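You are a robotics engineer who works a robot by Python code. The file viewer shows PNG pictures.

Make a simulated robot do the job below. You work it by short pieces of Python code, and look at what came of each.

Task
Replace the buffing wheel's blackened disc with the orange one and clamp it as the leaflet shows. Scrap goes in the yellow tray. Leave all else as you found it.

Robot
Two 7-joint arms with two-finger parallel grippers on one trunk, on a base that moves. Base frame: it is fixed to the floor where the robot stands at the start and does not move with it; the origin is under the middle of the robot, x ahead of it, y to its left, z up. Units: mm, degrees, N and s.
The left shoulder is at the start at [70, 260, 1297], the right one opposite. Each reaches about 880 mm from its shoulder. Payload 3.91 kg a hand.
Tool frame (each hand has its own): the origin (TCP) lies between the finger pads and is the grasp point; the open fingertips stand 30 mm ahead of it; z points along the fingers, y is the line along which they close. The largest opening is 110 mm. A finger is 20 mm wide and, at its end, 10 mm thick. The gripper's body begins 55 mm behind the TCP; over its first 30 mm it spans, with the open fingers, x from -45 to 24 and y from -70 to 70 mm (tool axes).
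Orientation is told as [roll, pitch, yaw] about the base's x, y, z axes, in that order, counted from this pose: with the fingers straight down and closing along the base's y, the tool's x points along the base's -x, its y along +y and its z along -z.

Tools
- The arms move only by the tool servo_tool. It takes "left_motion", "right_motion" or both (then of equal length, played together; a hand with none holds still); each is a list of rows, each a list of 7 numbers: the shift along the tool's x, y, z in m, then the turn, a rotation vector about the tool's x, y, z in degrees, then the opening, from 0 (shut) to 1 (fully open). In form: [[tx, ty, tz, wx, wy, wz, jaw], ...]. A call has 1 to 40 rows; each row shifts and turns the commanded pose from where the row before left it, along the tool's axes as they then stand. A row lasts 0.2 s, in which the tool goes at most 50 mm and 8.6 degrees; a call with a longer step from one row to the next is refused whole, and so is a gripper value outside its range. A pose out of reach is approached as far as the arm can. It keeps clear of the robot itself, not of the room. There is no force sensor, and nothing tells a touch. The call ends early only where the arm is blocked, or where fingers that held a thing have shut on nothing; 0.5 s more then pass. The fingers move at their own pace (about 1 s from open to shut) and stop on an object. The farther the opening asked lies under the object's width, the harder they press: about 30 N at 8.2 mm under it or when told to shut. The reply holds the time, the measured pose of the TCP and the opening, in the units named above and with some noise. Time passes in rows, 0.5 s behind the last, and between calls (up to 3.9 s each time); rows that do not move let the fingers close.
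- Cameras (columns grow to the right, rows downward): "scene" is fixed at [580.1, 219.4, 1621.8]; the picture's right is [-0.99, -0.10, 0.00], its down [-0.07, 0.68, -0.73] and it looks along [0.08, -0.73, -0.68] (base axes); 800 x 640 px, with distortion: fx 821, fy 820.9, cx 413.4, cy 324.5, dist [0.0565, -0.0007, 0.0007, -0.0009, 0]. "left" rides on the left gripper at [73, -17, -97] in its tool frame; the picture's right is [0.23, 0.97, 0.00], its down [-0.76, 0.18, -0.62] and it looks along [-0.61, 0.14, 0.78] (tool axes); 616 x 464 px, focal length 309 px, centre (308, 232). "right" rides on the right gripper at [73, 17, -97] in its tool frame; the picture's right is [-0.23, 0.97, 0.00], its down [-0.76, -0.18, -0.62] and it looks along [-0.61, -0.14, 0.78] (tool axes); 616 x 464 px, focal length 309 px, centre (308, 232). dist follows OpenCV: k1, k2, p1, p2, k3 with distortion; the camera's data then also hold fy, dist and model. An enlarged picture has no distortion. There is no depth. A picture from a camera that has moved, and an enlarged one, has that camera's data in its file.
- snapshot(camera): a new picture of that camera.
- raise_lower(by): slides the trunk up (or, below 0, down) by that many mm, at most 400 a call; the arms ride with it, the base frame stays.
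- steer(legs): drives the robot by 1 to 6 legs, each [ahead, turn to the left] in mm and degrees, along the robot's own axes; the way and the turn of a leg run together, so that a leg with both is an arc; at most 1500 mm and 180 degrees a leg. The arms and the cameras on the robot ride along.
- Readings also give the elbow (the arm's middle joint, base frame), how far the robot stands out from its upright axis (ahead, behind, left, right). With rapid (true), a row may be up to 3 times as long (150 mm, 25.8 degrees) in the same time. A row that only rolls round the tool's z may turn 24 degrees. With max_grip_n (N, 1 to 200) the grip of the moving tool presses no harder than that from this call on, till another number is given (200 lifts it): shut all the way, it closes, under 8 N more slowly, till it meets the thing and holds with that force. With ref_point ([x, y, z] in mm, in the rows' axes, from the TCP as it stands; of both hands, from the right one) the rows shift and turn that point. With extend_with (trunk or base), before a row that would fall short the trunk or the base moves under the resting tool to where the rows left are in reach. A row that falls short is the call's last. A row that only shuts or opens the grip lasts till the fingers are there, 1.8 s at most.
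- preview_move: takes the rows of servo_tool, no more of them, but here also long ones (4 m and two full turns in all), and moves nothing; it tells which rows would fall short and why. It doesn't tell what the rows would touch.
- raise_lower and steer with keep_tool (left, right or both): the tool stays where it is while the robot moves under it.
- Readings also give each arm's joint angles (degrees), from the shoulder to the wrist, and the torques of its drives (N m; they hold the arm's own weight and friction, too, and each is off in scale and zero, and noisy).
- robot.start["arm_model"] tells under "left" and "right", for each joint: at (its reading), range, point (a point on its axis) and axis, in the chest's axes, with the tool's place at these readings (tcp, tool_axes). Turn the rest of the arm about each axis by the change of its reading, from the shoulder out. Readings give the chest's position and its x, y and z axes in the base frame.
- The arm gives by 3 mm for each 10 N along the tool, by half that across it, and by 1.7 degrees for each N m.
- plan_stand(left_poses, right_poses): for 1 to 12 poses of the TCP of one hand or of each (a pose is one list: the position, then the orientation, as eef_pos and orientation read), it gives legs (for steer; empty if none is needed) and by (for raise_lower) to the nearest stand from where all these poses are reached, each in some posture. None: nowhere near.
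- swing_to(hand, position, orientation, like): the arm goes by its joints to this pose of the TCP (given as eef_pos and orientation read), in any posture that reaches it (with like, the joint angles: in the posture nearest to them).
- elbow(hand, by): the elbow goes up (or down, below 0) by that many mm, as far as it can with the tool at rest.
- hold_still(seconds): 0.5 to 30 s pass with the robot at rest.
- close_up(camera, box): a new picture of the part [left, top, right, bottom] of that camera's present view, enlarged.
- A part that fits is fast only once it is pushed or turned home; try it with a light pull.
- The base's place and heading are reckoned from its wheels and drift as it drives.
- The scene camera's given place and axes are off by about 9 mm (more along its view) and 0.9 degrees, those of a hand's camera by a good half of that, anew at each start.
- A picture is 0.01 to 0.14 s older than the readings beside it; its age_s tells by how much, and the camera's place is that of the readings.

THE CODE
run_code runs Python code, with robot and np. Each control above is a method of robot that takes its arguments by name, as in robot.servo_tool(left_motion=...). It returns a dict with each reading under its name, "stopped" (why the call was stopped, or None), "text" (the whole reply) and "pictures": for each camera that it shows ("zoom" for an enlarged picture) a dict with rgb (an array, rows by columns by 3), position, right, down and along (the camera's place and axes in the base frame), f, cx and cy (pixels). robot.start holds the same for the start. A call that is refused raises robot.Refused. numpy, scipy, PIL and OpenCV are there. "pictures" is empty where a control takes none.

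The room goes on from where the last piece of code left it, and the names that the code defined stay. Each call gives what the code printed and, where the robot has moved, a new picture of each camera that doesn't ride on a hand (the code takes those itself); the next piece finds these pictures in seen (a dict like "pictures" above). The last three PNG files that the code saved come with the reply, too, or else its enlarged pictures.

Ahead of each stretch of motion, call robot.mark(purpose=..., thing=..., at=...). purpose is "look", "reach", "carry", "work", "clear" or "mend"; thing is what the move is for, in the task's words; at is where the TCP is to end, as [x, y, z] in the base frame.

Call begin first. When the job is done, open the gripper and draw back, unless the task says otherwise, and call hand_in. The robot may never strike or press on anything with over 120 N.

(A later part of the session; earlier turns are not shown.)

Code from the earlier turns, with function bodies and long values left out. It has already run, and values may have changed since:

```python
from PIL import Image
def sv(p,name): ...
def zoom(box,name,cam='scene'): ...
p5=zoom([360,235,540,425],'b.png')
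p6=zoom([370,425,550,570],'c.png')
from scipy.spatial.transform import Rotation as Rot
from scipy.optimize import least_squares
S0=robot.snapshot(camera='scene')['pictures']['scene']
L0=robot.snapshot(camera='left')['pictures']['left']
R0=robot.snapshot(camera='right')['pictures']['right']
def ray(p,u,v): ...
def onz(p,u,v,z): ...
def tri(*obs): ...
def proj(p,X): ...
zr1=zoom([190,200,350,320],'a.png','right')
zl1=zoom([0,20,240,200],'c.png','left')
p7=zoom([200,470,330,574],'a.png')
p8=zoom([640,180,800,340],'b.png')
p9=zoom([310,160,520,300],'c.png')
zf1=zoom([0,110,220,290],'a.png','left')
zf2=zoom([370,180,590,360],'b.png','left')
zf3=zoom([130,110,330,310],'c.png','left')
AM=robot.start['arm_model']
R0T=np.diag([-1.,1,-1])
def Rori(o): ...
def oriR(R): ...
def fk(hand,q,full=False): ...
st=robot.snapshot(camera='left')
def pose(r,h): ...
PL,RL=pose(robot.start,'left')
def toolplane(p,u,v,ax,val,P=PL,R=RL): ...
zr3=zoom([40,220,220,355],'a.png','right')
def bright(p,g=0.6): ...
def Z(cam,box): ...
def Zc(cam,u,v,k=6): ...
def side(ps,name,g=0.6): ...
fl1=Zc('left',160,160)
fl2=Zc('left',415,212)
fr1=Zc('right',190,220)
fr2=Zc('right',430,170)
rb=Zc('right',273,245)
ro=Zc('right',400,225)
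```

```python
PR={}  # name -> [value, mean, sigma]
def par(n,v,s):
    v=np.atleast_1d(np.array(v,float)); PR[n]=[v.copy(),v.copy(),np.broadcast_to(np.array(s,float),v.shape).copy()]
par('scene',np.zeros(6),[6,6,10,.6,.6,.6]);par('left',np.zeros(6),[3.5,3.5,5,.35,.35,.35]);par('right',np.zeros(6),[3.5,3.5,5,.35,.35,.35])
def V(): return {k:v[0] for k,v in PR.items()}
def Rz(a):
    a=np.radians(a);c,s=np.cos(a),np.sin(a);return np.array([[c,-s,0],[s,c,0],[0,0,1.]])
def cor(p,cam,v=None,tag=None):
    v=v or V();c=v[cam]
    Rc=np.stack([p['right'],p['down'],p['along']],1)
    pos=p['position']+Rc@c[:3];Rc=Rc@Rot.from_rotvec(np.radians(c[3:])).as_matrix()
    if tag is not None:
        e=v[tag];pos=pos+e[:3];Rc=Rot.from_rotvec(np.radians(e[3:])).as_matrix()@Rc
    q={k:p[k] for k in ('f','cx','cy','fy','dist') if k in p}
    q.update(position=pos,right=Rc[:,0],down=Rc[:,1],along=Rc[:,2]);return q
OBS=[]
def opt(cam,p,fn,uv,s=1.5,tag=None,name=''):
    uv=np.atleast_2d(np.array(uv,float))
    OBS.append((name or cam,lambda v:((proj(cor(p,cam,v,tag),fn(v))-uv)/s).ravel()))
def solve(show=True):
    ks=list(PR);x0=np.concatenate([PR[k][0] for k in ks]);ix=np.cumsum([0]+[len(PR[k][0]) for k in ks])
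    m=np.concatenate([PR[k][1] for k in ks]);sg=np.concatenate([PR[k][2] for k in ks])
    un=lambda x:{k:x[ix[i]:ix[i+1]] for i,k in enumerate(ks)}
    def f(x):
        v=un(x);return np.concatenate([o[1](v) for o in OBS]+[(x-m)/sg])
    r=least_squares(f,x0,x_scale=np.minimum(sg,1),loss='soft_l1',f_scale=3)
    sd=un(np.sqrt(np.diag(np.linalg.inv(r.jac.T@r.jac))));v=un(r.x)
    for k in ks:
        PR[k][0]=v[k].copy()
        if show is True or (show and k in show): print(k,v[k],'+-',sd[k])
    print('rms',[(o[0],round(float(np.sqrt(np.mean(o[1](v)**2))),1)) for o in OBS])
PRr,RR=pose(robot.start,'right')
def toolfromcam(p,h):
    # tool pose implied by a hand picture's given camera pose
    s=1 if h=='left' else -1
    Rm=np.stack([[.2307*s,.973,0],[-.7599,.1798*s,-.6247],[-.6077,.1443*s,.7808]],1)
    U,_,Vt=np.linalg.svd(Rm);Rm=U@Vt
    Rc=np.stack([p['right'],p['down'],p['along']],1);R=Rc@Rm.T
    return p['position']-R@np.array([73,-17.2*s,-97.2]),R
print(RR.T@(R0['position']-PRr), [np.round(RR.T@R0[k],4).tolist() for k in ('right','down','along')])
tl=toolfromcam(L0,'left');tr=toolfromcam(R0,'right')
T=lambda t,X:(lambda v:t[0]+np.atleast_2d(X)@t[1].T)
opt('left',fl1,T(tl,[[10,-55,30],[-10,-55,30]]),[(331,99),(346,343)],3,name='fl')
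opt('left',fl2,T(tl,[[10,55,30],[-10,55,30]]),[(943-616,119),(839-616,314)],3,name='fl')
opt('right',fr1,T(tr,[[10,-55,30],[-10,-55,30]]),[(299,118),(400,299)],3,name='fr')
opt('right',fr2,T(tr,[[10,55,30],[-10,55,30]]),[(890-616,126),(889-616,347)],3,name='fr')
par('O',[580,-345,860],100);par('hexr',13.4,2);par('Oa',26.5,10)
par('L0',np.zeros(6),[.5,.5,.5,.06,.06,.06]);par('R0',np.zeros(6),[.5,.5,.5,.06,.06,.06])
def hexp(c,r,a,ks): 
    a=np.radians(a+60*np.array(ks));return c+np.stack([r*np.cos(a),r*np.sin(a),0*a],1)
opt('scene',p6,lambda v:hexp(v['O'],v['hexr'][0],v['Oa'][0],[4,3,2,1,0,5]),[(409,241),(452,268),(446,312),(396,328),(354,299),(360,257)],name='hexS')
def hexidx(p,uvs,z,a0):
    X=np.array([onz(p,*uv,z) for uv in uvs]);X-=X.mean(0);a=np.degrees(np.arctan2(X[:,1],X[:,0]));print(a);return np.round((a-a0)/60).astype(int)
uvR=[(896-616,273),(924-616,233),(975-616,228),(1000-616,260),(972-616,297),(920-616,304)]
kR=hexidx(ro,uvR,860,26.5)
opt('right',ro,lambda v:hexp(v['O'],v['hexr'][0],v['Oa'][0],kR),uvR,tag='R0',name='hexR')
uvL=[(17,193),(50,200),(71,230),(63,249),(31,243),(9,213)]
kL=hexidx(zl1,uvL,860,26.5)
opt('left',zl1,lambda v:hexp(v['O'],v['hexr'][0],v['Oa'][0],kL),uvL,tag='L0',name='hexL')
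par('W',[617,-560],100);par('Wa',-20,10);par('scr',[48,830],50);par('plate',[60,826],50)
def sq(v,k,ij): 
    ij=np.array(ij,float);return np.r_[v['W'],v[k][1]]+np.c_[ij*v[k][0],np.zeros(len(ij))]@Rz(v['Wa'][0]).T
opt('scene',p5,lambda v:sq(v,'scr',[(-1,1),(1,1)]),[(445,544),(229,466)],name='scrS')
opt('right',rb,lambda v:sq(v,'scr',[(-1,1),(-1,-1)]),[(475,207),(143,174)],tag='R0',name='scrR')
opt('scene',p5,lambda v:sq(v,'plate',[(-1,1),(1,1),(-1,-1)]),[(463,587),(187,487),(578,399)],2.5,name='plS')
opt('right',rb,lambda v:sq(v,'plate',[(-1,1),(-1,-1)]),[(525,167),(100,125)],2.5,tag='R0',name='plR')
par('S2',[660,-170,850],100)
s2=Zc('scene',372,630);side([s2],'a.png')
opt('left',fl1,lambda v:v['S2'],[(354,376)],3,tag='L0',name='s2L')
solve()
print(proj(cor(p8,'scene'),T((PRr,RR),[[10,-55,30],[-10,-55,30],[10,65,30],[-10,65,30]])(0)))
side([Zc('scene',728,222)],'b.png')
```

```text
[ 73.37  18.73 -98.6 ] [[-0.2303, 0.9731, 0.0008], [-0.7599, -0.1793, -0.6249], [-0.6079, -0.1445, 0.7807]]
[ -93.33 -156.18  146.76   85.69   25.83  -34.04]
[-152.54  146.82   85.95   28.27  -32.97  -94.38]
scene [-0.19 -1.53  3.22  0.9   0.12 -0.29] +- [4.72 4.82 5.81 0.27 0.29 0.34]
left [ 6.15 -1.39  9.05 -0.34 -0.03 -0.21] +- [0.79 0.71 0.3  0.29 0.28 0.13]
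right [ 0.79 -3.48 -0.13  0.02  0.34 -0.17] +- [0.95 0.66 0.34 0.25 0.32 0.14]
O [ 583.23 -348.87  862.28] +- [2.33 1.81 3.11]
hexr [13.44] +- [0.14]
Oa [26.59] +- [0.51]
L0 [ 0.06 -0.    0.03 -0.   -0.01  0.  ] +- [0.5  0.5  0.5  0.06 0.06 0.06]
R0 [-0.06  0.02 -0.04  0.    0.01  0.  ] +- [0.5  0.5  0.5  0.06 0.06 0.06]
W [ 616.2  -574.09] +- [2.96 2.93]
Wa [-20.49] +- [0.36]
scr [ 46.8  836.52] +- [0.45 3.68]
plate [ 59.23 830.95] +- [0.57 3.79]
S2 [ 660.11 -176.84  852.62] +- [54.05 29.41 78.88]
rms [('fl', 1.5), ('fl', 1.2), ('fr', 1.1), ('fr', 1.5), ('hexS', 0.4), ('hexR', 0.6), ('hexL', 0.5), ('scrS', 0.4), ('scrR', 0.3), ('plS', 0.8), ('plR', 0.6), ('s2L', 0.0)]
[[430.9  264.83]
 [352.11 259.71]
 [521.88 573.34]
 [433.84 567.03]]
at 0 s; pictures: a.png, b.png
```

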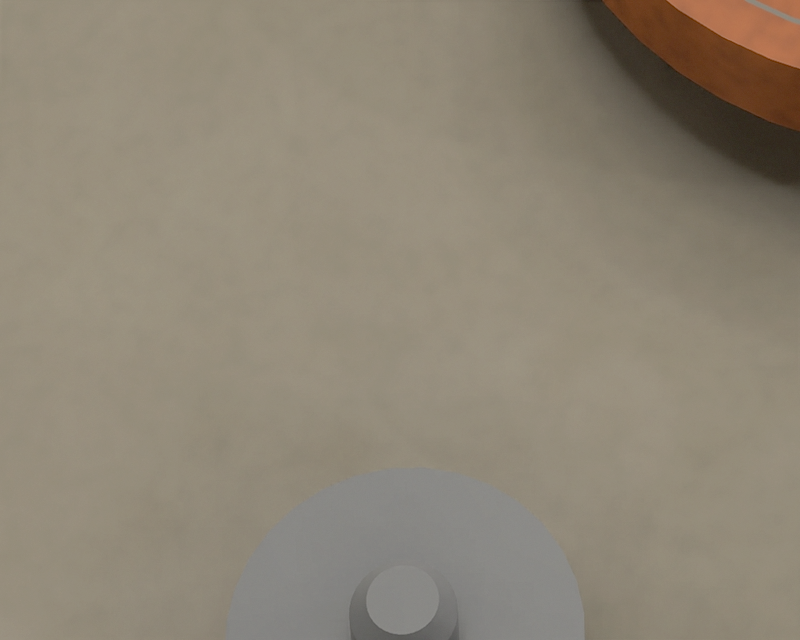

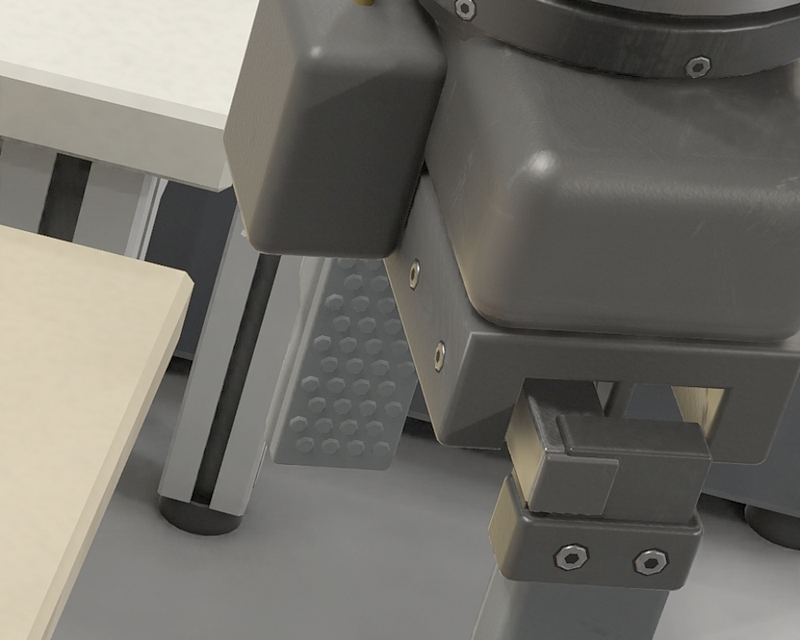

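```python
sf=Zc('scene',728,222)
opt('scene',sf,T(tr,[[10,-55,30],[-10,-55,30]]),[(388,472),(270,465)],4,name='frS')
opt('scene',s2,lambda v:v['S2'],[(402,599)],2,name='s2S')
def circ(c,r,a):
    a=np.radians(a);return np.array(c)+np.stack([r*np.cos(a),r*np.sin(a),0*a],1)
def ocirc(cam,p,fn,uv,s=1.5,tag=None,name=''):
    # fn(v)->(centre,r) horizontal circle; residual = pixel distance
    uv=np.atleast_2d(np.array(uv,float))
    def res(v):
        q=cor(p,cam,v,tag);c,r=fn(v);c=np.array(c,float)
        d=np.outer((uv[:,0]-q['cx'])/q['f'],q['right'])+np.outer((uv[:,1]-q['cy'])/q['f'],q['down'])+q['along']
        X=q['position']+d*((c[2]-q['position'][2])/d[:,2])[:,None]-c
        a=np.degrees(np.arctan2(X[:,1],X[:,0]))
        for _ in range(2):
            u0=proj(q,circ(c,r,a));t=(proj(q,circ(c,r,a+.01))-u0)/.01
            a=a+np.clip(((uv-u0)*t).sum(1)/(t*t).sum(1),-10,10)
        t/=np.linalg.norm(t,axis=1)[:,None]
        return ((uv-u0)[:,0]*t[:,1]-(uv-u0)[:,1]*t[:,0])/s
    OBS.append((name or cam,res))
par('Rd',75,3);par('zw',960,60);par('th',20,3);par('pitch',34,5)
Wc=lambda v,z:np.r_[v['W'],z]
ocirc('scene',p6,lambda v:(v['O'],v['Rd'][0]),[(400,56),(108,295),(699,310),(405,541)],name='oS')
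ocirc('scene',p6,lambda v:(v['O']-[0,0,v['th'][0]],v['Rd'][0]),[(400,587)],name='oS')
ocirc('scene',p5,lambda v:(Wc(v,v['zw'][0]),v['Rd'][0]),[(193,183),(598,186),(395,313.5)],name='wS')
ocirc('scene',p5,lambda v:(Wc(v,v['zw'][0]-v['th'][0]),v['Rd'][0]),[(395,356)],name='wS')
ocirc('scene',p5,lambda v:(Wc(v,v['zw'][0]-v['th'][0]-v['pitch'][0]),v['Rd'][0]),[(393,426)],name='wS')
ocirc('scene',p5,lambda v:(Wc(v,v['zw'][0]-v['th'][0]-2*v['pitch'][0]),v['Rd'][0]),[(391,492)],name='wS')
ocirc('right',zr1,lambda v:(Wc(v,v['zw'][0]),v['Rd'][0]),[(270,335),(79,440)],tag='R0',name='wR')
ocirc('right',rb,lambda v:(Wc(v,v['zw'][0]-v['th'][0]),v['Rd'][0]),[(255,412)],tag='R0',name='wR')
ocirc('right',rb,lambda v:(Wc(v,v['zw'][0]-v['pitch'][0]),v['Rd'][0]),[(262,366)],tag='R0',name='wR')
ocirc('right',rb,lambda v:(Wc(v,v['zw'][0]-v['th'][0]-2*v['pitch'][0]),v['Rd'][0]),[(280,212)],tag='R0',name='wR')
solve()
v=V()
c5=cor(p5,'scene');cS=cor(S0,'scene');c7=cor(p7,'scene');c9=cor(p9,'scene')
def onaxis(p,u,w,xy):
    o,d=ray(p,u,w);t=((np.array(xy)-o[:2])@d[:2])/(d[:2]@d[:2]);return o+t*d
kt=onaxis(c5,399,79,v['W']);print('knob top',kt)
for uv in [(420,39),(465,72),(472,88),(428,120),(398,123),(347,110),(332,95),(342,52),(360,44),(441,46)]:
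    P=onz(c5,*uv,kt[2])-kt;print(uv,np.linalg.norm(P).round(1),np.degrees(np.arctan2(P[1],P[0])).round())
print('plate bottom',onaxis(c5,463,603,sq(v,'plate',[(-1,1)])[0,:2]))
print('tray corner',tri((c9,733,233),(cor(zr3,'right'),100,181)))
```

```text
scene [ 1.57 -5.64  4.98  0.82  0.19 -0.04] +- [4.09 3.15 4.01 0.21 0.23 0.16]
left [ 7.16 -0.93  9.09 -0.16 -0.38 -0.29] +- [0.63 0.57 0.3  0.23 0.22 0.11]
right [ 1.16 -3.74 -0.19 -0.08  0.21 -0.16] +- [0.71 0.53 0.33 0.2  0.24 0.12]
O [ 581.45 -350.38  865.09] +- [1.59 1.26 2.39]
hexr [13.39] +- [0.13]
Oa [26.44] +- [0.5]
L0 [ 0.01 -0.03  0.12 -0.02 -0.    0.  ] +- [0.49 0.5  0.5  0.06 0.06 0.06]
R0 [-0.14 -0.06  0.1  -0.    0.   -0.  ] +- [0.49 0.49 0.48 0.06 0.06 0.06]
W [ 613.79 -574.08] +- [1.6  2.07]
Wa [-20.53] +- [0.31]
scr [ 46.5  840.12] +- [0.36 2.72]
plate [ 58.91 834.59] +- [0.47 2.8 ]
S2 [ 657.45 -177.85  855.37] +- [2.41 1.37 3.54]
Rd [74.47] +- [0.45]
zw [970.92] +- [1.83]
th [20.07] +- [0.41]
pitch [34.46] +- [0.37]
rms [('fl', 1.5), ('fl', 1.2), ('fr', 1.1), ('fr', 1.5), ('hexS', 0.4), ('hexR', 0.6), ('hexL', 0.5), ('scrS', 0.4), ('scrR', 0.3), ('plS', 1.0), ('plR', 0.6), ('s2L', 0.5), ('frS', 0.3), ('s2S', 0.2), ('oS', 0.1), ('oS', 0.1), ('wS', 0.5), ('wS', 0.2), ('wS', 0.2), ('wS', 0.2), ('wR', 0.4), ('wR', 0.2), ('wR', 0.2), ('wR', 0.3)]
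knob top [ 614.15 -574.06 1016.8 ]
(420, 39) 25.2 -104.0
(465, 72) 24.2 -164.0
(472, 88) 26.3 175.0
(428, 120) 25.3 118.0
(398, 123) 25.2 93.0
(347, 110) 26.0 49.0
(332, 95) 25.8 27.0
(342, 52) 25.6 -32.0
(360, 44) 24.7 -51.0
(441, 46) 25.2 -123.0
plate bottom [ 578.15 -498.25  825.53]
tray corner (array([ 546.92, -915.04,  864.62]), [0.7, 0.7])
at 0 s; pictures: 035_zoom.png
```

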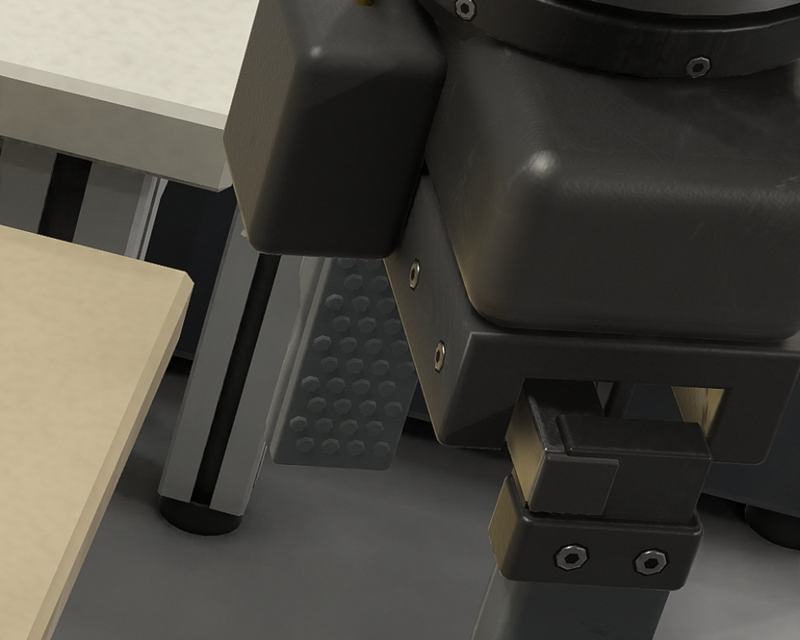

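```python
TA=-20.5
toT=lambda X:Rz(-TA)@np.array(X,float)
frT=lambda X:Rz(TA)@np.array(X,float)
zt=824
cR=cor(R0,'right');cL=cor(L0,'left')
print('edge',toT(onz(cor(sf,'scene'),188,275,zt)),toT(onz(cor(p6,'scene'),750,635,zt)),toT(onz(cor(zf3,'left'),441,111,zt)),toT(onz(cor(fr2,'right'),100,112,zt)))
print('W',toT(Wc(v,0)),'O',toT(v['O']),'S2',toT(v['S2']))
b=onz(c7,372,502,zt);print('stand1 front bottom',b)
for z in (842,844,846,848):
    a=np.array([onz(c7,*uv,z) for uv in [(400,156),(214,315),(545,275),(362,434)]]);c=np.linalg.lstsq(np.c_[2*a[:,:2],np.ones(4)],(a[:,:2]**2).sum(1),rcond=None)[0]
    print(z,c[:2],np.sqrt(c[2]+c[0]**2+c[1]**2),np.linalg.norm(b[:2]-c[:2]),onaxis(c7,370,252,c[:2]),toT([*c[:2],0]))
print('peg d',np.linalg.norm(onz(c7,323,270,852)-onz(c7,427,265,852)),np.linalg.norm(onz(c7,337,255,856)-onz(c7,404,250,856)))
for uv in [(733,233),(328,111),(79,346)]: print('tray',toT(onz(c9,*uv,861)))
print('tray',toT(onz(cor(zr3,'right'),512,220,861)), onaxis(c9,84,408,onz(c9,79,346,861)[:2]))
print('leaflet',toT(onz(cS,310,358,zt)),toT(onz(cS,97,610,zt)))
for nm,uv,r in [('knob bottom lobes',(412,155),25.5),('hub top',(397,170),21.5),('hub bottom',(397,203),21.5),('flange top',(397,250),45),('fl bottom',(397,259),45)]:
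    o,d=ray(c5,*uv);dd=d[:2]/np.linalg.norm(d[:2]);print(nm,onaxis(c5,*uv,v['W']-dd*r))
print('hub d',np.linalg.norm(onz(c5,336,160,980)-onz(c5,456,160,980)),'flange d',np.linalg.norm(onz(c5,274,172,975)-onz(c5,518,172,975)))
# gripper body in tool frame
c8=cor(p8,'scene')
for y in (40,45,50,55):
    print(y,[toolplane(c8,*uv,1,y,*tr) for uv in [(478,177),(455,250),(702,182),(672,263),(525,65)]])
print([toolplane(c8,*uv,1,70,*tr) for uv in [(527,260),(637,240),(500,345),(625,345),(555,497),(467,492)]])
g=Z('scene',[600,0,800,330]);side([g],'a.png')
```

```text
edge [ 558.48 -844.58  824.  ] [559.32 -95.01 824.  ] [558.31 193.86 824.  ] [ 558.9  -163.57  824.  ]
W [ 775.97 -322.77    0.  ] O [ 667.34 -124.56  865.09] S2 [678.1   63.65 855.37]
stand1 front bottom [ 796.44 -274.81  824.  ]
842 [ 800.47 -306.75] 29.806435356433145 32.19406721317393 [ 800.76 -306.63  854.38] [857.21  -6.99   0.  ]
844 [ 799.91 -305.42] 29.730059439238584 30.80744535981142 [ 800.19 -305.3   856.35] [856.21  -5.95   0.  ]
846 [ 799.34 -304.09] 29.65368352202084 29.426391636133086 [ 799.63 -303.97  858.31] [855.21  -4.9    0.  ]
848 [ 798.77 -302.77] 29.5773076048191 28.051728451231632 [ 799.06 -302.64  860.28] [854.22  -3.86   0.  ]
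peg d 18.595654506170668 11.924754009941532
tray [ 834.95 -671.75  861.  ]
tray [1035.04 -680.51  861.  ]
tray [1044.33 -475.69  861.  ]
tray [ 838.8  -464.28  861.  ] [ 811.59 -811.3   829.19]
leaflet [ 953.98 -262.1   824.  ] [954.42 151.27 824.  ]
knob bottom lobes [ 607.34 -548.8  1002.9 ]
hub top [ 612.59 -552.61  992.44]
hub bottom [ 612.1  -552.63  977.04]
flange top [ 610.39 -529.18  975.05]
fl bottom [ 610.26 -529.19  970.79]
hub d 43.92668389494104 flange d 89.5594163817308
40 [array([-18.81,  40.  , -63.75]), array([-18.64,  40.  , -44.01]), array([ 28.11,  40.  , -65.88]), array([ 28.31,  40.  , -44.05]), array([-16.67,  40.  , -92.86])]
45 [array([-20.63,  45.  , -67.15]), array([-20.46,  45.  , -47.56]), array([ 25.91,  45.  , -69.26]), array([ 26.11,  45.  , -47.6 ]), array([-18.51,  45.  , -96.02])]
50 [array([-22.44,  50.  , -70.54]), array([-22.28,  50.  , -51.12]), array([ 23.71,  50.  , -72.63]), array([ 23.91,  50.  , -51.15]), array([-20.34,  50.  , -99.17])]
55 [array([-24.26,  55.  , -73.94]), array([-24.1 ,  55.  , -54.67]), array([ 21.51,  55.  , -76.01]), array([ 21.71,  55.  , -54.71]), array([ -22.18,   55.  , -102.33])]
[array([-14.29,  70.  , -63.89]), array([  6.37,  70.  , -70.69]), array([-13.81,  70.  , -41.09]), array([ 11.9 ,  70.  , -43.18]), array([ 9.23, 70.  ,  0.3 ]), array([-9.98, 70.  ,  0.52])]
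at 0 s; pictures: a.png
```

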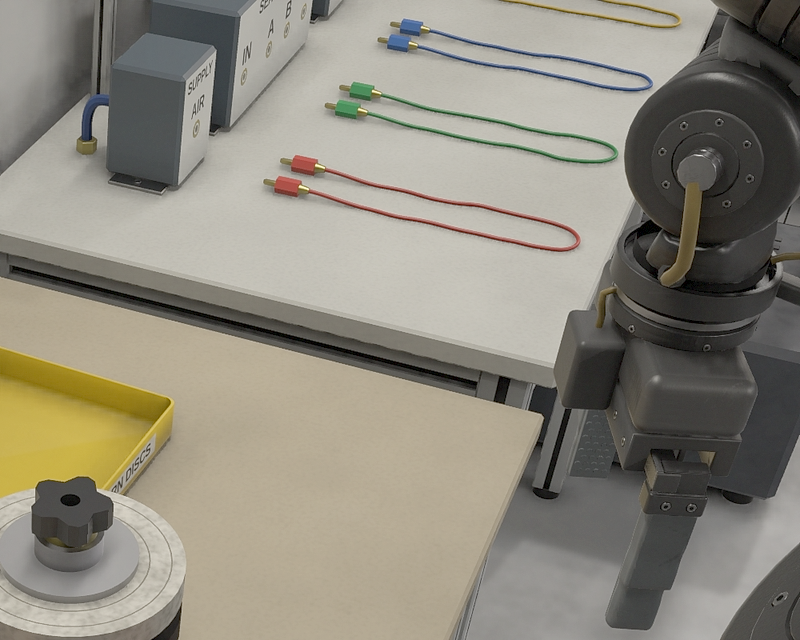

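```python
import time
AX={h:np.array(AM[h]['axis'])/np.linalg.norm(AM[h]['axis'],axis=1)[:,None] for h in AM}
KK={h:[np.array([[0,-a[2],a[1]],[a[2],0,-a[0]],[-a[1],a[0],0]]) for a in AX[h]] for h in AM}
PT={h:np.array(AM[h]['point']) for h in AM}
def fkJ(h,q):
    m=AM[h];R=np.eye(3);t=np.zeros(3);pts=[];axs=[];I=np.eye(3)
    for i in range(7):
        p=PT[h][i];pts.append(R@p+t);axs.append(R@AX[h][i]);a=np.radians(q[i]-m['at'][i]);K=KK[h][i]
        Ri=I+np.sin(a)*K+(1-np.cos(a))*K@K;t=R@(p-Ri@p)+t;R=R@Ri
    P=R@np.array(m['tcp'])+t;A=R@np.array(m['tool_axes']).T;pts=np.array(pts);axs=np.array(axs)
    return P,A,np.vstack([np.cross(axs,P-pts).T/300,axs.T]),pts
RG=np.array(AM['left']['range'])
def ik(h,P,R,q0,n=60,cen=0.15):
    q=np.array(q0,float);mid=RG.mean(1);hw=(RG[:,1]-RG[:,0])/2
    for it in range(n):
        p,A,J,_=fkJ(h,q);e=np.r_[(P-p)/300,Rot.from_matrix(R@A.T).as_rotvec()]
        Jp=J.T@np.linalg.inv(J@J.T+1e-3*np.eye(6));dq=Jp@e
        if it<n-8: dq+=(np.eye(7)-np.linalg.pinv(J)@J)@(-cen*4*((q-mid)/hw)**5)
        dq=np.degrees(dq);dq*=min(1,15/np.abs(dq).max()) if np.abs(dq).max()>0 else 1
        q=np.clip(q+dq,RG[:,0],RG[:,1])
    return q,np.linalg.norm(e)*300,np.minimum(q-RG[:,0],RG[:,1]-q).min()
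def Ry(a): return Rot.from_euler('y',a,degrees=True).as_matrix()
def RH(yaw,up,pitch=0):  # level hand, fingers along yaw, tool y up (+1) or down (-1)
    z=np.array([1.,0,0]);y=np.array([0,0,float(up)]);return Rz(yaw)@Ry(pitch)@np.stack([np.cross(y,z),y,z],1)
def RD(yaw): return Rz(yaw)@R0T
def edge(c,yaw,up,pitch=0,d=80):
    R=RH(yaw,up,pitch);return np.array(c,float)-d*R[:,2],R
def chest(P,R,b): 
    Q=Rz(-b[2]);return Q@(P-np.array([b[0],b[1],b[3]])),Q@R
t0=time.time()
for b in [(170,-300,0,1298),(170,-350,0,1250),(150,-250,-15,1298),(170,-250,-10,1200),(200,-400,0,1298)]:
    print(b)
    up=-1
    for n,(P,R) in dict(S2=edge([678,64,855],0,up),O=edge([667,-125,855],0,up),W0=edge([776,-323,926],0,up),W30=edge([776,-323,926],-30,up),Whi=edge([776,-323,1050],-30,up),W60=edge([776,-323,926],-60,up),tray=edge([939,-573,862],-25,up,22)).items():
        q,e,m=ik('left',*chest(P,R,b),[20,30,-30,90,0,0,0]);print('  ',n,q.round(),round(e,1),round(m))
    for n,P in dict(knob=[776,-323,1030],hi=[776,-323,1110],park=[660,-520,860]).items():
        q,e,m=ik('right',*chest(np.array(P,float),RD(0),b),robot.start['right_joint angles']);print('  R',n,q.round(),round(e,1),round(m))
print(time.time()-t0)
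```

```text
(170, -300, 0, 1298)
   S2 [-25.  13.   4. 102.   1.  12. 104.] 0.0 36
   O [-17.  13. -41. 102.  43.   8.  95.] 0.0 36
   W0 [  6. -10. -56.  83.  56.  -3.  86.] 0.0 13
   W30 [  6.  10. -43.  98.  12.  -7. 100.] 0.0 33
   Whi [ 14.  13. -47. 116.  17. -30. 101.] 0.0 28
   W60 [ 17.  14. -22.  83. -40.  10. 107.] 0.0 37
   tray [ 49. -23.  -5.  11.  15.   4.  75.] 246.6 0
  R knob [-66. 147.  64.  87. -62.  15. 172.] 308.6 0
  R hi [-66. 147.  68.  84. -69.  22. 172.] 291.1 0
  R park [-66. 147.  36. 106. -37.  -5. 170.] 209.8 0
(170, -350, 0, 1250)
   S2 [-25.  10.  21. 108. -15.   7. 106.] 0.0 33
   O [-19.  21. -37. 114.  42.   0.  95.] 0.0 30
   W0 [  5.  -4. -53. 100.  54. -11.  78.] 0.0 19
   W30 [  4.  14. -34. 109.   4. -15. 103.] 0.0 35
   Whi [ 13.  17. -36. 125.   4. -38. 109.] 0.0 19
   W60 [ 17.  19. -16.  92. -45.   7. 115.] 0.0 39
   tray [ 46. -22. -57.  38.  15. -24. 121.] 0.0 1
  R knob [-66. 147.  70.  86. -68.  17. 172.] 336.0 0
  R hi [-66. 147.  73.  82. -74.  24. 172.] 329.8 0
  R park [-66. 147.  47. 109. -48.  -3. 172.] 195.1 0
(150, -250, -15, 1298)
   S2 [-34.  12.   3. 106.  19.  14. 107.] 0.0 32
   O [-22.   8. -33. 103.  50.  11.  93.] 0.0 31
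   W0 [  5. -11. -45.  85.  60.   1.  83.] 0.0 12
   W30 [  2.  13. -38. 102.  24.  -9.  99.] 0.0 36
   Whi [ 10.  17. -43. 121.  31. -32.  93.] 0.0 23
   W60 [  7.  16.  -8.  91. -37.   5. 107.] 0.0 39
   tray [ 47. -23.  45.  32.   4.   3.  31.] 232.8 0
  R knob [-66. 147.  64.  84. -59.  16. 169.] 436.3 0
  R hi [-66. 147.  68.  81. -65.  22. 167.] 418.4 0
  R park [-66. 147.  44.  95. -41.   2. 157.] 307.0 0
(170, -250, -10, 1200)
   S2 [-36.  27. -12. 126.  35.  -3. 105.] 0.0 18
   O [-22.  10. -42. 123.  52.  -1.  77.] 0.0 21
   W0 [  6. -14. -51. 100.  64.  -8.  66.] 0.0 9
   W30 [ 10.  14. -49. 116.  30. -27.  94.] 0.0 28
   Whi [ 21.  11. -51. 130.  42. -50.  82.] 0.0 14
   W60 [ 12.  15. -11. 107. -40.  -8. 119.] 0.0 37
   tray [ 53. -23. -58.  34.  20. -32. 126.] 5.5 0
  R knob [-66. 147.  68.  83. -68.  23. 168.] 349.0 0
  R hi [-62. 147.  69.  80. -71.  32. 165.] 348.6 0
  R park [-66. 147.  49. 102. -51.   6. 161.] 160.8 0
(200, -400, 0, 1298)
   S2 [-23.   8.  34.  95. -29.  18. 101.] 0.0 31
   O [-26.  21. -27. 106.  34.  11. 103.] 0.0 38
   W0 [ -2.   2. -49. 101.  49.  -5.  84.] 0.0 25
   W30 [ -5.  16. -24. 107.  -4.  -4. 103.] 0.0 37
   Whi [  1.  21. -26. 126.  -3. -27. 110.] 0.0 18
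   W60 [ 11.  24. -15.  88. -45.  17. 110.] 0.0 39
   tray [ 36. -13. -56.  52.  17. -25. 115.] 0.0 10
  R knob [-66. 147.  72.  93. -68.   9. 172.] 373.1 0
  R hi [-66. 147.  76.  90. -73.  16. 172.] 347.9 0
  R park [-66. 147.  50. 114. -51. -13. 172.] 276.1 0
1.5965206623077393
at 0 s; pictures: none, as the robot has not moved
```

```python
for b in [(200,-400,0,1298),(200,-400,0,1260),(215,-380,0,1298),(215,-380,-5,1298),(215,-400,0,1298)]:
    print(b)
    up=1
    for n,(P,R) in dict(S2=edge([678,64,855],0,up),S2b=edge([678,64,855],0,up,0,125),Ob=edge([667,-125,855],0,up,0,125),Ob15=edge([667,-125,855],15,up,0,125),Ohi=edge([667,-125,1040],0,up),W0=edge([776,-323,926],0,up),W20=edge([776,-323,926],-20,up),Whi=edge([776,-323,1040],-20,up),W50=edge([776,-323,926],-50,up),tray=edge([939,-573,862],-20,up,22),tray2=edge([939,-573,835],-20,up,45)).items():
        q,e,m=ik('left',*chest(P,R,b),[20,30,-30,90,0,0,0]);print('  ',n,q.round(),round(e,1),round(m),fkJ('left',q)[3][3].round())
    for n,P in dict(knob=[776,-323,1030],hi=[776,-323,1100],sp=[776,-323,970],park=[680,-500,860],park2=[620,-600,860],wait=[640,-680,1050]).items():
        q,e,m=ik('right',*chest(np.array(P,float),RD(0),b),[70,30,-40,70,0,40,0]);print('  R',n,q.round(),round(e,1),round(m),fkJ('right',q)[3][3].round())
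print('white bench',[toT(onz(cS,*uv,850)).round() for uv in [(698,192),(390,117),(745,105)]])
print('cabinet',[toT(onz(c8,*uv,0)).round() for uv in [(765,308),(300,300)]])
print('floor thing left',[toT(onz(cL,*uv,0)).round() for uv in [(455,220),(616,90)]])
print('legs',toT(onz(cL,287,58,0)),toT(onz(cR,428,76,0)),toT(onz(cR,158,38,0)))
```

```text
(200, -400, 0, 1298)
   S2 [-24.  45. -28.  94.  45.  14. -45.] 0.0 39 [ -19.  518. -264.]
   S2b [-31.  46. -28.  96.  49.  17. -45.] 0.0 35 [ -48.  520. -251.]
   Ob [-27.  28. -40. 108.  49.  13. -74.] 0.0 35 [ -65.  421. -317.]
   Ob15 [-27.  11. -36. 106.  53.  14. -85.] 0.0 31 [ -80.  312. -345.]
   Ohi [-27.  25. -26. 143.  37. -19. -94.] 0.0 1 [ -62.  410. -323.]
   W0 [ -1.   4. -51. 101.  52.  -6. -95.] 0.0 27 [  83.  260. -379.]
   W20 [  4.  23. -54. 107.  35. -10. -76.] 0.0 37 [ 114.  386. -356.]
   Whi [  8.  23. -51. 126.  35. -29. -85.] 0.0 18 [ 137.  387. -352.]
   W50 [ 15.  39. -50.  98.   1.  12. -54.] 0.0 46 [ 172.  478. -294.]
   tray [ 46. -11. -84.  48.  23. -36. -35.] 0.0 12 [ 337.  155. -249.]
   tray2 [ 56. -17. -70.  37. -15. -43. -21.] 0.0 6 [ 369.  121. -187.]
  R knob [  50.  -23.  -32.   64.   22. -115.   18.] 31.8 0 [ 350.  -97. -197.]
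  R hi [  57.  -23.  -30.   67.   20. -115.   20.] 84.1 0 [ 372.  -98. -164.]
  R sp [  46.  -23.  -32.   60.   22. -112.   18.] 11.6 0 [ 334.  -97. -219.]
  R park [  19.   -2.  -30.   96.   19. -115.   12.] 2.5 0 [ 220. -232. -348.]
  R park2 [   8.    6.  -21.  113.   18. -115.    4.] 30.5 0 [ 152. -291. -369.]
  R wait [ 109.   42. -115.  124.  -72.    5.  170.] 0.0 2 [ 359. -490.   87.]
(200, -400, 0, 1260)
   S2 [-26.  51. -29. 102.  48.   8. -46.] 0.0 36 [ -17.  543. -238.]
   S2b [-33.  51. -29. 104.  53.  12. -46.] 0.0 31 [ -44.  545. -223.]
   Ob [-28.  31. -42. 116.  51.   8. -78.] 0.0 28 [ -66.  438. -307.]
   Ob15 [-28.  12. -37. 114.  53.  10. -91.] 0.0 30 [ -86.  321. -341.]
   Ohi [-27.  20. -19. 144.  30. -28. -96.] 50.8 0 [ -67.  379. -334.]
   W0 [  -0.    3.  -52.  108.   53.  -11. -101.] 0.0 26 [  86.  257. -379.]
   W20 [  5.  24. -54. 114.  35. -16. -79.] 0.0 30 [ 120.  391. -353.]
   Whi [  9.  21. -48. 131.  34. -37. -89.] 0.0 13 [ 147.  374. -354.]
   W50 [ 16.  41. -48. 105.  -1.   6. -51.] 0.0 39 [ 174.  489. -285.]
   tray [ 49.  -9. -83.  57.  21. -43. -36.] 0.0 14 [ 350.  173. -240.]
   tray2 [ 59. -15. -70.  45. -22. -48. -15.] 0.0 8 [ 383.  136. -175.]
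  R knob [  54.  -23.  -31.   66.   21. -115.   19.] 60.7 0 [ 362.  -97. -180.]
  R hi [  61.  -23.  -28.   67.   20. -115.   20.] 110.4 0 [ 383.  -99. -141.]
  R sp [  49.  -23.  -32.   63.   23. -115.   18.] 15.8 0 [ 344.  -97. -206.]
  R park [  21.   -2.  -29.  101.   16. -115.   14.] 43.3 0 [ 233. -230. -341.]
  R park2 [  11.    7.  -21.  118.   17. -115.    6.] 78.8 0 [ 172. -295. -364.]
  R wait [ 116.   41. -116.  125.  -73.   11.  171.] 0.0 1 [ 348. -490.  118.]
(215, -380, 0, 1298)
   S2 [-26.  44. -29.  97.  47.  14. -48.] 0.0 37 [ -30.  512. -266.]
   S2b [-32.  44. -29.  99.  50.  17. -48.] 0.0 34 [ -58.  514. -252.]
   Ob [-28.  26. -42. 108.  50.  14. -76.] 0.0 34 [ -74.  409. -319.]
   Ob15 [-29.   9. -38. 105.  54.  16. -87.] 0.0 30 [ -89.  299. -343.]
   Ohi [-28.  22. -29. 144.  38. -17. -99.] 2.2 0 [ -77.  388. -326.]
   W0 [ -2.   1. -53. 100.  53.  -4. -97.] 0.0 24 [  73.  244. -379.]
   W20 [  3.  21. -56. 108.  37. -10. -80.] 0.0 36 [ 106.  371. -361.]
   Whi [  6.  20. -53. 127.  38. -29. -91.] 0.0 17 [ 127.  364. -361.]
   W50 [ 14.  37. -51. 101.   2.   9. -56.] 0.0 43 [ 165.  470. -302.]
   tray [ 46. -14. -86.  47.  24. -37. -34.] 0.0 9 [ 331.  140. -248.]
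   tray2 [ 56. -19. -71.  37. -14. -45. -21.] 0.0 4 [ 362.  108. -188.]
  R knob [  47.  -21.  -33.   73.   21. -115.   20.] 57.7 0 [ 343. -108. -216.]
  R hi [  54.  -22.  -31.   75.   19. -115.   21.] 111.9 0 [ 364. -101. -179.]
  R sp [  43.  -20.  -34.   69.   23. -115.   17.] 7.0 0 [ 326. -112. -238.]
  R park [  17.    0.  -29.  101.   18. -115.   12.] 11.0 0 [ 204. -245. -355.]
  R park2 [   6.    8.  -19.  116.   19. -115.    2.] 34.2 0 [ 135. -303. -371.]
  R wait [ 110.   45. -116.  127.  -73.    4.  169.] 0.0 3 [ 342. -510.   86.]
(215, -380, -5, 1298)
   S2 [-33.  42. -23.  97.  49.  16. -47.] 0.0 33 [ -65.  506. -257.]
   S2b [-39.  41. -23.  99.  52.  19. -47.] 0.0 27 [ -94.  502. -243.]
   Ob [-33.  25. -38. 109.  52.  16. -75.] 0.0 32 [-100.  402. -308.]
   Ob15 [-32.   8. -34. 106.  55.  18. -85.] 0.0 29 [-109.  293. -334.]
   Ohi [-34.  23. -27. 144.  41. -13. -99.] 18.6 0 [-105.  395. -309.]
   W0 [ -6.   2. -49. 104.  54.  -3. -99.] 0.0 25 [  53.  251. -379.]
   W20 [ -1.  23. -52. 110.  39.  -9. -81.] 0.0 34 [  81.  384. -359.]
   Whi [  1.  21. -48. 130.  39. -28. -94.] 0.0 14 [  94.  372. -362.]
   W50 [  9.  42. -49. 104.   7.   9. -55.] 0.0 40 [ 137.  494. -291.]
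   tray [ 44.  -7. -82.  55.  28. -41. -39.] 0.0 16 [ 332.  181. -263.]
   tray2 [ 55. -10. -72.  48. -16. -50. -15.] 0.0 13 [ 376.  163. -203.]
  R knob [  49.  -23.  -35.   65.   23. -115.   17.] 51.4 0 [ 345.  -96. -204.]
  R hi [  56.  -23.  -33.   68.   21. -115.   18.] 99.0 0 [ 368.  -97. -170.]
  R sp [  44.  -23.  -35.   61.   22. -112.   16.] 39.4 0 [ 327.  -96. -226.]
  R park [  19.   -3.  -33.   96.   19. -115.   10.] 1.6 0 [ 220. -224. -347.]
  R park2 [   9.    6.  -23.  112.   18. -115.    1.] 29.3 0 [ 158. -285. -368.]
  R wait [ 109.   38. -114.  122.  -72.    6.  166.] 0.0 6 [ 371. -473.   88.]
(215, -400, 0, 1298)
   S2 [-26.  45. -28.  95.  46.  15. -45.] 0.0 38 [ -28.  519. -260.]
   S2b [-33.  45. -28.  97.  50.  18. -45.] 0.0 33 [ -57.  520. -246.]
   Ob [-29.  28. -41. 108.  50.  14. -74.] 0.0 34 [ -74.  423. -312.]
   Ob15 [-29.  11. -36. 106.  53.  15. -85.] 0.0 31 [ -91.  313. -340.]
   Ohi [-30.  26. -27. 144.  37. -17. -94.] 1.5 0 [ -77.  412. -315.]
   W0 [ -3.   4. -52. 103.  52.  -5. -96.] 0.0 27 [  69.  260. -380.]
   W20 [  2.  23. -55. 109.  36.  -9. -78.] 0.0 35 [ 102.  388. -356.]
   Whi [  5.  23. -51. 128.  35. -29. -88.] 0.0 16 [ 121.  384. -355.]
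   W50 [ 13.  39. -50. 101.   2.  11. -54.] 0.0 43 [ 161.  482. -294.]
   tray [ 45. -10. -84.  53.  25. -38. -38.] 0.0 13 [ 331.  163. -258.]
   tray2 [ 55. -15. -72.  44. -16. -47. -18.] 0.0 8 [ 369.  135. -197.]
  R knob [  48.  -23.  -34.   69.   22. -115.   20.] 45.0 0 [ 343.  -96. -207.]
  R hi [  55.  -23.  -31.   71.   20. -115.   22.] 98.5 0 [ 366.  -97. -173.]
  R sp [  44.  -23.  -35.   65.   24. -114.   18.] 0.0 0 [ 326.  -97. -228.]
  R park [  18.   -1.  -31.   99.   18. -115.   14.] 8.3 0 [ 209. -236. -352.]
  R park2 [   6.    7.  -22.  116.   19. -115.    5.] 33.6 0 [ 140. -297. -371.]
  R wait [ 110.   42. -115.  128.  -72.    4.  172.] 4.7 0 [ 356. -494.   89.]
white bench [array([ 561., -875.,  850.]), array([1149., -876.,  850.]), array([  547., -1224.,   850.])]
cabinet [array([  257., -2062.,     0.]), array([  595., -1905.,     0.])]
floor thing left [array([ 734., 1229.,    0.]), array([ -10., 1242.,    0.])]
legs [589.33 154.39   0.  ] [596.39 159.91   0.  ] [ 603.77 -796.53    0.  ]
at 0 s; pictures: none, as the robot has not moved
```

```python
rng=np.random.default_rng(0)
def allik(h,P,R,n=25):
    out=[]
    for i in range(n):
        q,e,m=ik(h,P,R,rng.uniform(RG[:,0],RG[:,1])*0.9,n=70)
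        if e<1 and not any(np.abs(q[:6]-o[0][:6]).max()<10 for o in out): out.append((q,m))
    return sorted(out,key=lambda o:-o[1])
for b in [(200,-400,0,1298),(215,-400,0,1298),(215,-400,0,1340)]:
    print(b)
    for n,P in dict(knob=[776,-323,1030],hi=[776,-323,1100],sp=[776,-323,970],park=[700,-500,860],wait=[680,-700,1030]).items():
        for q,m in allik('right',*chest(np.array(P,float),RD(90),b),14)[:3]: print('  R',n,q.round(),round(m),fkJ('right',q)[3][3].round())
```

```text
(200, -400, 0, 1298)
  R knob [ 100.  -21. -121.   49.  -69.   30.   73.] 2 [411. -99.  46.]
  R hi [ 110.  -21. -123.   53.  -67.   39.   76.] 2 [ 399. -100.  102.]
  R sp [  92.  -22. -120.   42.  -70.   24.   68.] 1 [410. -91.  -5.]
  R park [  80.   11. -110.   86.  -67.   -9.   75.] 17 [ 439. -305.  -77.]
  R park [  21.   -3.  -28.   92.   17. -114.  -79.] 1 [ 233. -223. -341.]
  R wait [ 106.   42. -117.  113.  -71.    5.   70.] 13 [ 363. -491.   71.]
  R wait [-61. 146.  39. 115. -51.   9.  74.] 1 [ 365. -453.  139.]
(215, -400, 0, 1298)
  R knob [ 101.  -19. -118.   55.  -69.   26.   76.] 4 [ 415. -111.   52.]
  R hi [ 111.  -19. -120.   58.  -68.   35.   79.] 4 [ 402. -112.  108.]
  R sp [  92.  -20. -116.   49.  -71.   19.   71.] 3 [ 417. -105.   -1.]
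  R sp [  44.  -23.  -34.   65.   22. -114.  -71.] 0 [ 325.  -97. -229.]
  R park [  80.   12. -111.   90.  -67.  -10.   78.] 17 [ 438. -309.  -77.]
  R park [  19.   -3.  -28.   96.   17. -115.  -77.] 0 [ 221. -227. -346.]
  R wait [ 107.   43. -116.  117.  -71.    4.   72.] 13 [ 358. -496.   72.]
  R wait [-60. 146.  39. 118. -50.   7.  75.] 1 [ 361. -458.  141.]
(215, -400, 0, 1340)
  R knob [  95.  -19. -116.   51.  -70.   21.   73.] 4 [ 417. -108.   15.]
  R hi [ 105.  -19. -118.   57.  -69.   29.   78.] 4 [ 412. -112.   75.]
  R sp [  86.  -21. -115.   42.  -71.   14.   66.] 2 [410. -96. -39.]
  R park [  73.   11. -108.   83.  -67.  -14.   72.] 17 [ 427. -306. -119.]
  R park [  16.   -5.  -23.   90.    6. -107.  -72.] 8 [ 203. -214. -353.]
  R park [  18.   -3.  -29.   90.   20. -108.  -81.] 7 [ 211. -226. -351.]
  R wait [  99.   43. -115.  115.  -70.   -1.   70.] 14 [ 365. -496.   36.]
  R wait [-65. 147.  37. 116. -47.   3.  74.] 0 [ 377. -451.  114.]
at 0 s; pictures: none, as the robot has not moved
```

```python
res=[];t0=time.time()
for u in (200,225):
  for vv in (-400,-350,-300,-250):
    for hd in (-15,-7,0,8):
        b=(u,vv,hd,1310);ms={}
        for n,(P,R),q0 in [('S2b',edge([678,64,855],0,1,0,120),[-31,46,-28,96,49,17,-45]),('Ohi',edge([740,-260,1040],-20,1),[-7,25,-40,135,37,-19,-94]),('tray',edge([939,-573,862],-30,1,22),[46,-11,-84,48,23,-36,-35]),('tray2',edge([900,-550,835],-30,1,40),[56,-17,-70,47,-15,-43,-21])]:
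            q,e,m=ik('left',*chest(P,R,b),q0,n=30);ms[n]=round(m-e)
        for n,P in dict(hi=[776,-323,1090],sp=[776,-323,970]).items():
            q,e,m=ik('right',*chest(np.array(P,float),RD(150),b),[100,-15,-118,60,-69,26,10],n=30);ms[n]=round(m-e)
        res.append((min(ms.values()),b,ms))
for r_ in sorted(res,key=lambda x:-x[0])[:20]: print(r_)
print(time.time()-t0)
```

```text
(10, (225, -350, 0, 1310), {'S2b': 34, 'Ohi': 12, 'tray': 10, 'tray2': 14, 'hi': 14, 'sp': 13})
(10, (225, -300, -7, 1310), {'S2b': 28, 'Ohi': 11, 'tray': 10, 'tray2': 15, 'hi': 11, 'sp': 11})
(7, (200, -300, -7, 1310), {'S2b': 31, 'Ohi': 13, 'tray': 7, 'tray2': 13, 'hi': 8, 'sp': 7})
(7, (225, -400, 8, 1310), {'S2b': 40, 'Ohi': 15, 'tray': 7, 'tray2': 12, 'hi': 17, 'sp': 15})
(6, (200, -350, 0, 1310), {'S2b': 36, 'Ohi': 15, 'tray': 6, 'tray2': 12, 'hi': 12, 'sp': 11})
(5, (225, -250, -15, 1310), {'S2b': 22, 'Ohi': 10, 'tray': 12, 'tray2': 17, 'hi': 6, 'sp': 5})
(4, (225, -400, 0, 1310), {'S2b': 33, 'Ohi': 10, 'tray': 18, 'tray2': 22, 'hi': 5, 'sp': 4})
(3, (200, -400, 8, 1310), {'S2b': 42, 'Ohi': 18, 'tray': 3, 'tray2': 9, 'hi': 16, 'sp': 15})
(2, (225, -350, -7, 1310), {'S2b': 26, 'Ohi': 8, 'tray': 19, 'tray2': 23, 'hi': 3, 'sp': 2})
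(0, (200, -400, 0, 1310), {'S2b': 36, 'Ohi': 13, 'tray': 16, 'tray2': 20, 'hi': 2, 'sp': 0})
(-2, (200, -250, -15, 1310), {'S2b': 25, 'Ohi': 12, 'tray': 9, 'tray2': 16, 'hi': 2, 'sp': -2})
(-38, (200, -350, -7, 1310), {'S2b': 29, 'Ohi': 10, 'tray': 17, 'tray2': 22, 'hi': -12, 'sp': -38})
(-42, (225, -300, -15, 1310), {'S2b': 19, 'Ohi': 6, 'tray': 21, 'tray2': 26, 'hi': -20, 'sp': -42})
(-49, (225, -300, 0, 1310), {'S2b': 34, 'Ohi': 15, 'tray': -49, 'tray2': 4, 'hi': 17, 'sp': 16})
(-66, (225, -350, 8, 1310), {'S2b': 39, 'Ohi': 16, 'tray': -66, 'tray2': 2, 'hi': 17, 'sp': 16})
(-74, (225, -250, -7, 1310), {'S2b': 30, 'Ohi': 15, 'tray': -74, 'tray2': 4, 'hi': 17, 'sp': 16})
(-97, (200, -300, -15, 1310), {'S2b': 22, 'Ohi': 9, 'tray': 20, 'tray2': 25, 'hi': -67, 'sp': -97})
(-97, (225, -400, -7, 1310), {'S2b': 24, 'Ohi': 6, 'tray': 27, 'tray2': 31, 'hi': -69, 'sp': -97})
(-134, (225, -350, -15, 1310), {'S2b': 17, 'Ohi': 4, 'tray': 29, 'tray2': 33, 'hi': -105, 'sp': -134})
(-135, (200, -400, -7, 1310), {'S2b': 27, 'Ohi': 9, 'tray': 26, 'tray2': 29, 'hi': -104, 'sp': -135})
3.6581122875213623
at 0 s; pictures: none, as the robot has not moved
```

```python
from scipy.spatial.transform import Slerp
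CMD={h:pose(robot.start,h) for h in ('left','right')};JAW={'left':1.,'right':1.}
LOG=[]
def mkrows(h,seq,start=None):
    P,R=start or CMD[h];rows=[]
    for P1,R1,j in seq:
        rows.append([*(R.T@(P1-P)/1000),*Rot.from_matrix(R.T@R1).as_rotvec(degrees=True),float(np.clip(j,0,1))]);P,R=P1,R1
    return [[float(x) for x in r] for r in rows]
def path(h,wps,v=35,w=7,blend=30,start=None,jaw0=None,ease=True):
    # wps: (P,R,opening mm or None[,speed]); rounded corners, eased ends
    P,R=start or CMD[h];j=JAW[h] if jaw0 is None else jaw0
    Ps=[np.array(P,float)];Rs=[R];js=[j];ts=[0]
    for wp in wps:
        P1=np.array(wp[0],float);R1=wp[1] if wp[1] is not None else Rs[-1];j1=js[-1] if len(wp)<3 or wp[2] is None else wp[2]/110
        vv=wp[3] if len(wp)>3 else v
        ts.append(ts[-1]+max(np.linalg.norm(P1-Ps[-1])/vv,np.degrees(Rot.from_matrix(Rs[-1].T@R1).magnitude())/w,0.3))
        Ps.append(P1);Rs.append(R1);js.append(j1)
    Ps=np.array(Ps);ts=np.array(ts);sl=Slerp(ts,Rot.from_matrix(Rs));Tt=ts[-1]
    lin=lambda t:np.array([np.interp(t,ts,Ps[:,k]) for k in range(3)])
    def pos(t):
        for i in range(1,len(ts)-1):
            a=(ts[i]-ts[i-1])*min(.5,blend/max(np.linalg.norm(Ps[i]-Ps[i-1]),1e-6));b=(ts[i+1]-ts[i])*min(.5,blend/max(np.linalg.norm(Ps[i+1]-Ps[i]),1e-6))
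            if ts[i]-a<t<ts[i]+b:
                s=.5*(t-ts[i]+a)/a if t<ts[i] else .5+.5*(t-ts[i])/b
                return (1-s)**2*lin(ts[i]-a)+2*s*(1-s)*Ps[i]+s*s*lin(ts[i]+b)
        return lin(t)
    n=1
    while True:
        k=np.arange(n);sp=np.minimum(1,np.minimum(k+1,n-k)/2.5) if ease and n>1 else np.ones(n)
        if sp.sum()>=Tt-1e-6 and (n>1 or Tt<=.5 or not ease): break
        n+=1
    tt=np.minimum(np.cumsum(sp)/sp.sum()*Tt,Tt)
    return [(pos(t),sl(t).as_matrix(),np.interp(t,ts,js)) for t in tt]
def rep(r,hs=('left','right')):
    print('t',r['t'],'stopped',r['stopped'],'base',r['robot x, y, heading'],'chest',r['chest position'])
    for h in hs:
        P,R=pose(r,h);print(' ',h,P,'err',P-CMD[h][0],Rot.from_matrix(R@CMD[h][1].T).as_rotvec(degrees=True),'open',r[h+'_opening'],'\n    q',r[h+'_joint angles'],'tq',r[h+'_joint torques'])
def run(left=None,right=None,quiet=False,**kw):
    sq_={h:list(s) for h,s in (('left',left),('right',right)) if s};n=max(len(s) for s in sq_.values())
    for h in sq_: sq_[h]+=[sq_[h][-1]]*(n-len(sq_[h]))
    for i in range(0,n,40):
        r=robot.servo_tool(**{h+'_motion':mkrows(h,s[i:i+40]) for h,s in sq_.items()},**kw)
        for h,s in sq_.items():
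            e=s[i:i+40][-1];CMD[h]=(e[0],e[1]);JAW[h]=e[2]
        LOG.append(r)
        if not quiet or r['stopped']: rep(r,list(sq_))
        if r['stopped']: print(r['text']);raise RuntimeError('stopped')
    return r
PLr,RLr=np.array([385,170,1060.]),RH(-14,1)
PRy,RRy=np.array([525,35,1125.]),RD(7.5)
print(robot.preview_move(left_motion=mkrows('left',path('left',[(PLr,RLr)])))['text'])
print(robot.preview_move(right_motion=mkrows('right',path('right',[(PRy-[0,200,0],RRy)])))['text'])
for h,P,R,q0 in [('left',PLr,RLr,[0,23,-51,126,35,-29,-85]),('right',PRy,RRy,[100,-15,-118,60,-69,26,140])]:
    q,e,m=ik(h,P-[0,0,1298],R,q0);print(h,q.round(),e,m)
    qs=np.array(robot.start[h+'_joint angles'])
    for s in np.linspace(0,1,6):
        p,A,_,pts=fkJ(h,qs+(q-qs)*s);print('  ',(p+[0,0,1298]).round(),A[:,2],(pts[3]+[0,0,1298]).round())
```

```text
left hand would fall short: row 10, 11, 12, 13, 14, 15, 16, 17, 18, 19, 20 (row 10: the arm would meet the robot's body; short by 12.0 mm and 7.0 degrees; the last pose is in reach with the trunk moved by 50.0 mm; with extend_with the robot looks for a place from which the rows are in reach)
right hand would fall short: row 9, 10, 11, 12 (row 9: joint 1, 2 at its end (1 is at the shoulder); short by 6.0 mm and 0.0 degrees; another posture of the arm reaches the last pose; with extend_with the robot looks for a place from which the rows are in reach)
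left [ -20.   21.  -37.  144.   31.  -25. -100.] 11.791303385577242 0.0
   [ 457.  -18. 1164.] [ 0. -0. -1.] [ 360.  192. 1534.]
   [ 296. -136. 1100.] [-0.5  -0.47 -0.73] [ 442.  224. 1364.]
   [ 224. -188. 1188.] [-0.59 -0.8  -0.04] [ 429.  259. 1175.]
   [ 299. -142. 1257.] [-0.08 -0.86  0.51] [ 323.  297. 1017.]
   [ 400.   -9. 1192.] [ 0.62 -0.63  0.47] [153. 337. 936.]
   [ 387.  169. 1050.] [ 0.97 -0.24 -0.02] [-31. 378. 951.]
right [ 111.   -8. -106.   77.  -76.   25.  167.] 5.215647190691802e-13 5.125742205251754
   [ 338. -447. 1140.] [ 0. -0. -1.] [ 155. -559. 1516.]
   [ 355. -466. 1079.] [ 0.15  0.37 -0.92] [  87. -634. 1362.]
   [ 422. -357. 1015.] [ 0.11  0.69 -0.72] [ 164. -617. 1210.]
   [ 484. -177. 1022.] [-0.15  0.76 -0.63] [ 323. -515. 1176.]
   [ 500.  -30. 1066.] [-0.29  0.49 -0.82] [ 436. -357. 1276.]
   [ 525.   35. 1125.] [ 0.  0. -1.] [ 419. -181. 1423.]
at 0 s; pictures: scene
```

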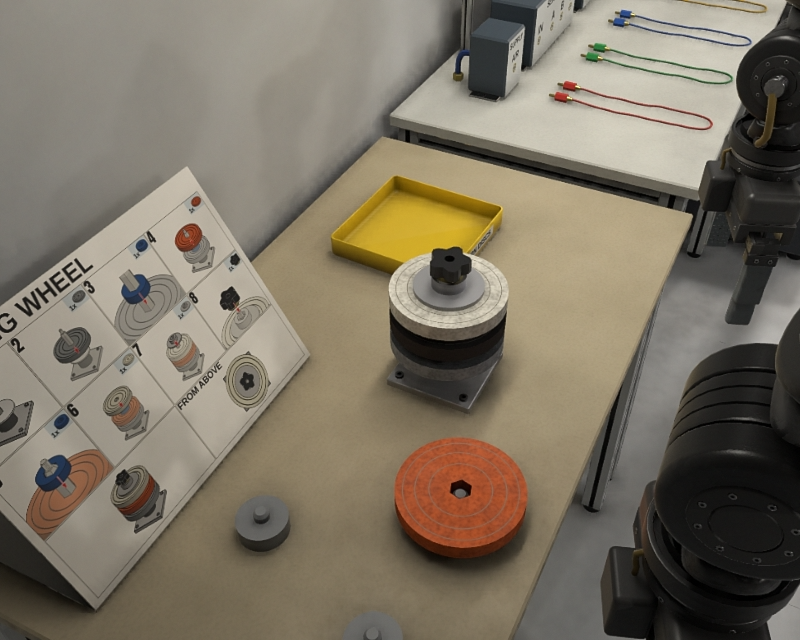

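```python
PLr,RLr=np.array([355,185,975.]),RH(-20,1)
PRy,RRy=np.array([520,30,1115.]),RD(25)
qL=ik('left',PLr-[0,0,1298],RLr,[0,23,-51,126,35,-29,-85]);qR=ik('right',PRy-[0,0,1298],RRy,[100,-15,-118,60,-69,26,140]);print(qL,qR)
robot.mark(purpose='reach',thing='white disc of the buffing wheel',at=PLr.tolist())
r=robot.swing_to(hand='left',position=PLr.tolist(),orientation=oriR(RLr).tolist(),like=qL[0].tolist());CMD['left']=(PLr,RLr);print(r['text'])
```

```text
(array([-16.6 ,  39.98, -55.42, 132.39,  43.85,  -4.6 , -85.31]), np.float64(4.831365460216437e-13), np.float64(11.611009275010645)) (array([ 111.53,   -6.66, -108.67,   80.29,  -72.61,   24.61,  152.21]), np.float64(1.5730364865511658e-12), np.float64(11.394052424561323))
t: 5.6
left_eef_pos: [354.3, 186.0, 973.4]
left_orientation: [89.8, 0.0, -110.0]
left_opening: 110.0
left_joint angles: [-17.8, 39.5, -53.4, 132.6, 42.3, -4.9, -85.3]
left_joint torques: [-0.24, 5.74, 2.48, 8.3, 0.3, 1.34, 0.05]
left_elbow: [-5.2, 481.5, 998.2]
right_eef_pos: [338.1, -448.1, 1138.3]
right_orientation: [0.0, 0.0, 0.1]
right_opening: 110.0
right_joint angles: [-13.8, 127.3, 6.0, 134.9, -56.4, 17.8, 147.0]
right_joint torques: [9.62, 13.42, 4.48, -1.97, -0.02, -0.04, 0.02]
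right_elbow: [153.6, -557.3, 1515.0]
trunk travel left (down, up): [-807.0, 133.0]
robot x, y, heading: [-4.2, 0.6, 0.3]
stands out: [391.0, 284.0, 561.0, 643.0]
chest position: [-0.1, -1.0, 1297.7]
chest axes: [[1.0, 0.0, -0.0002], [0.0, 1.0, 0.0001], [0.0002, -0.0001, 1.0]]
at 6 s; pictures: scene
```

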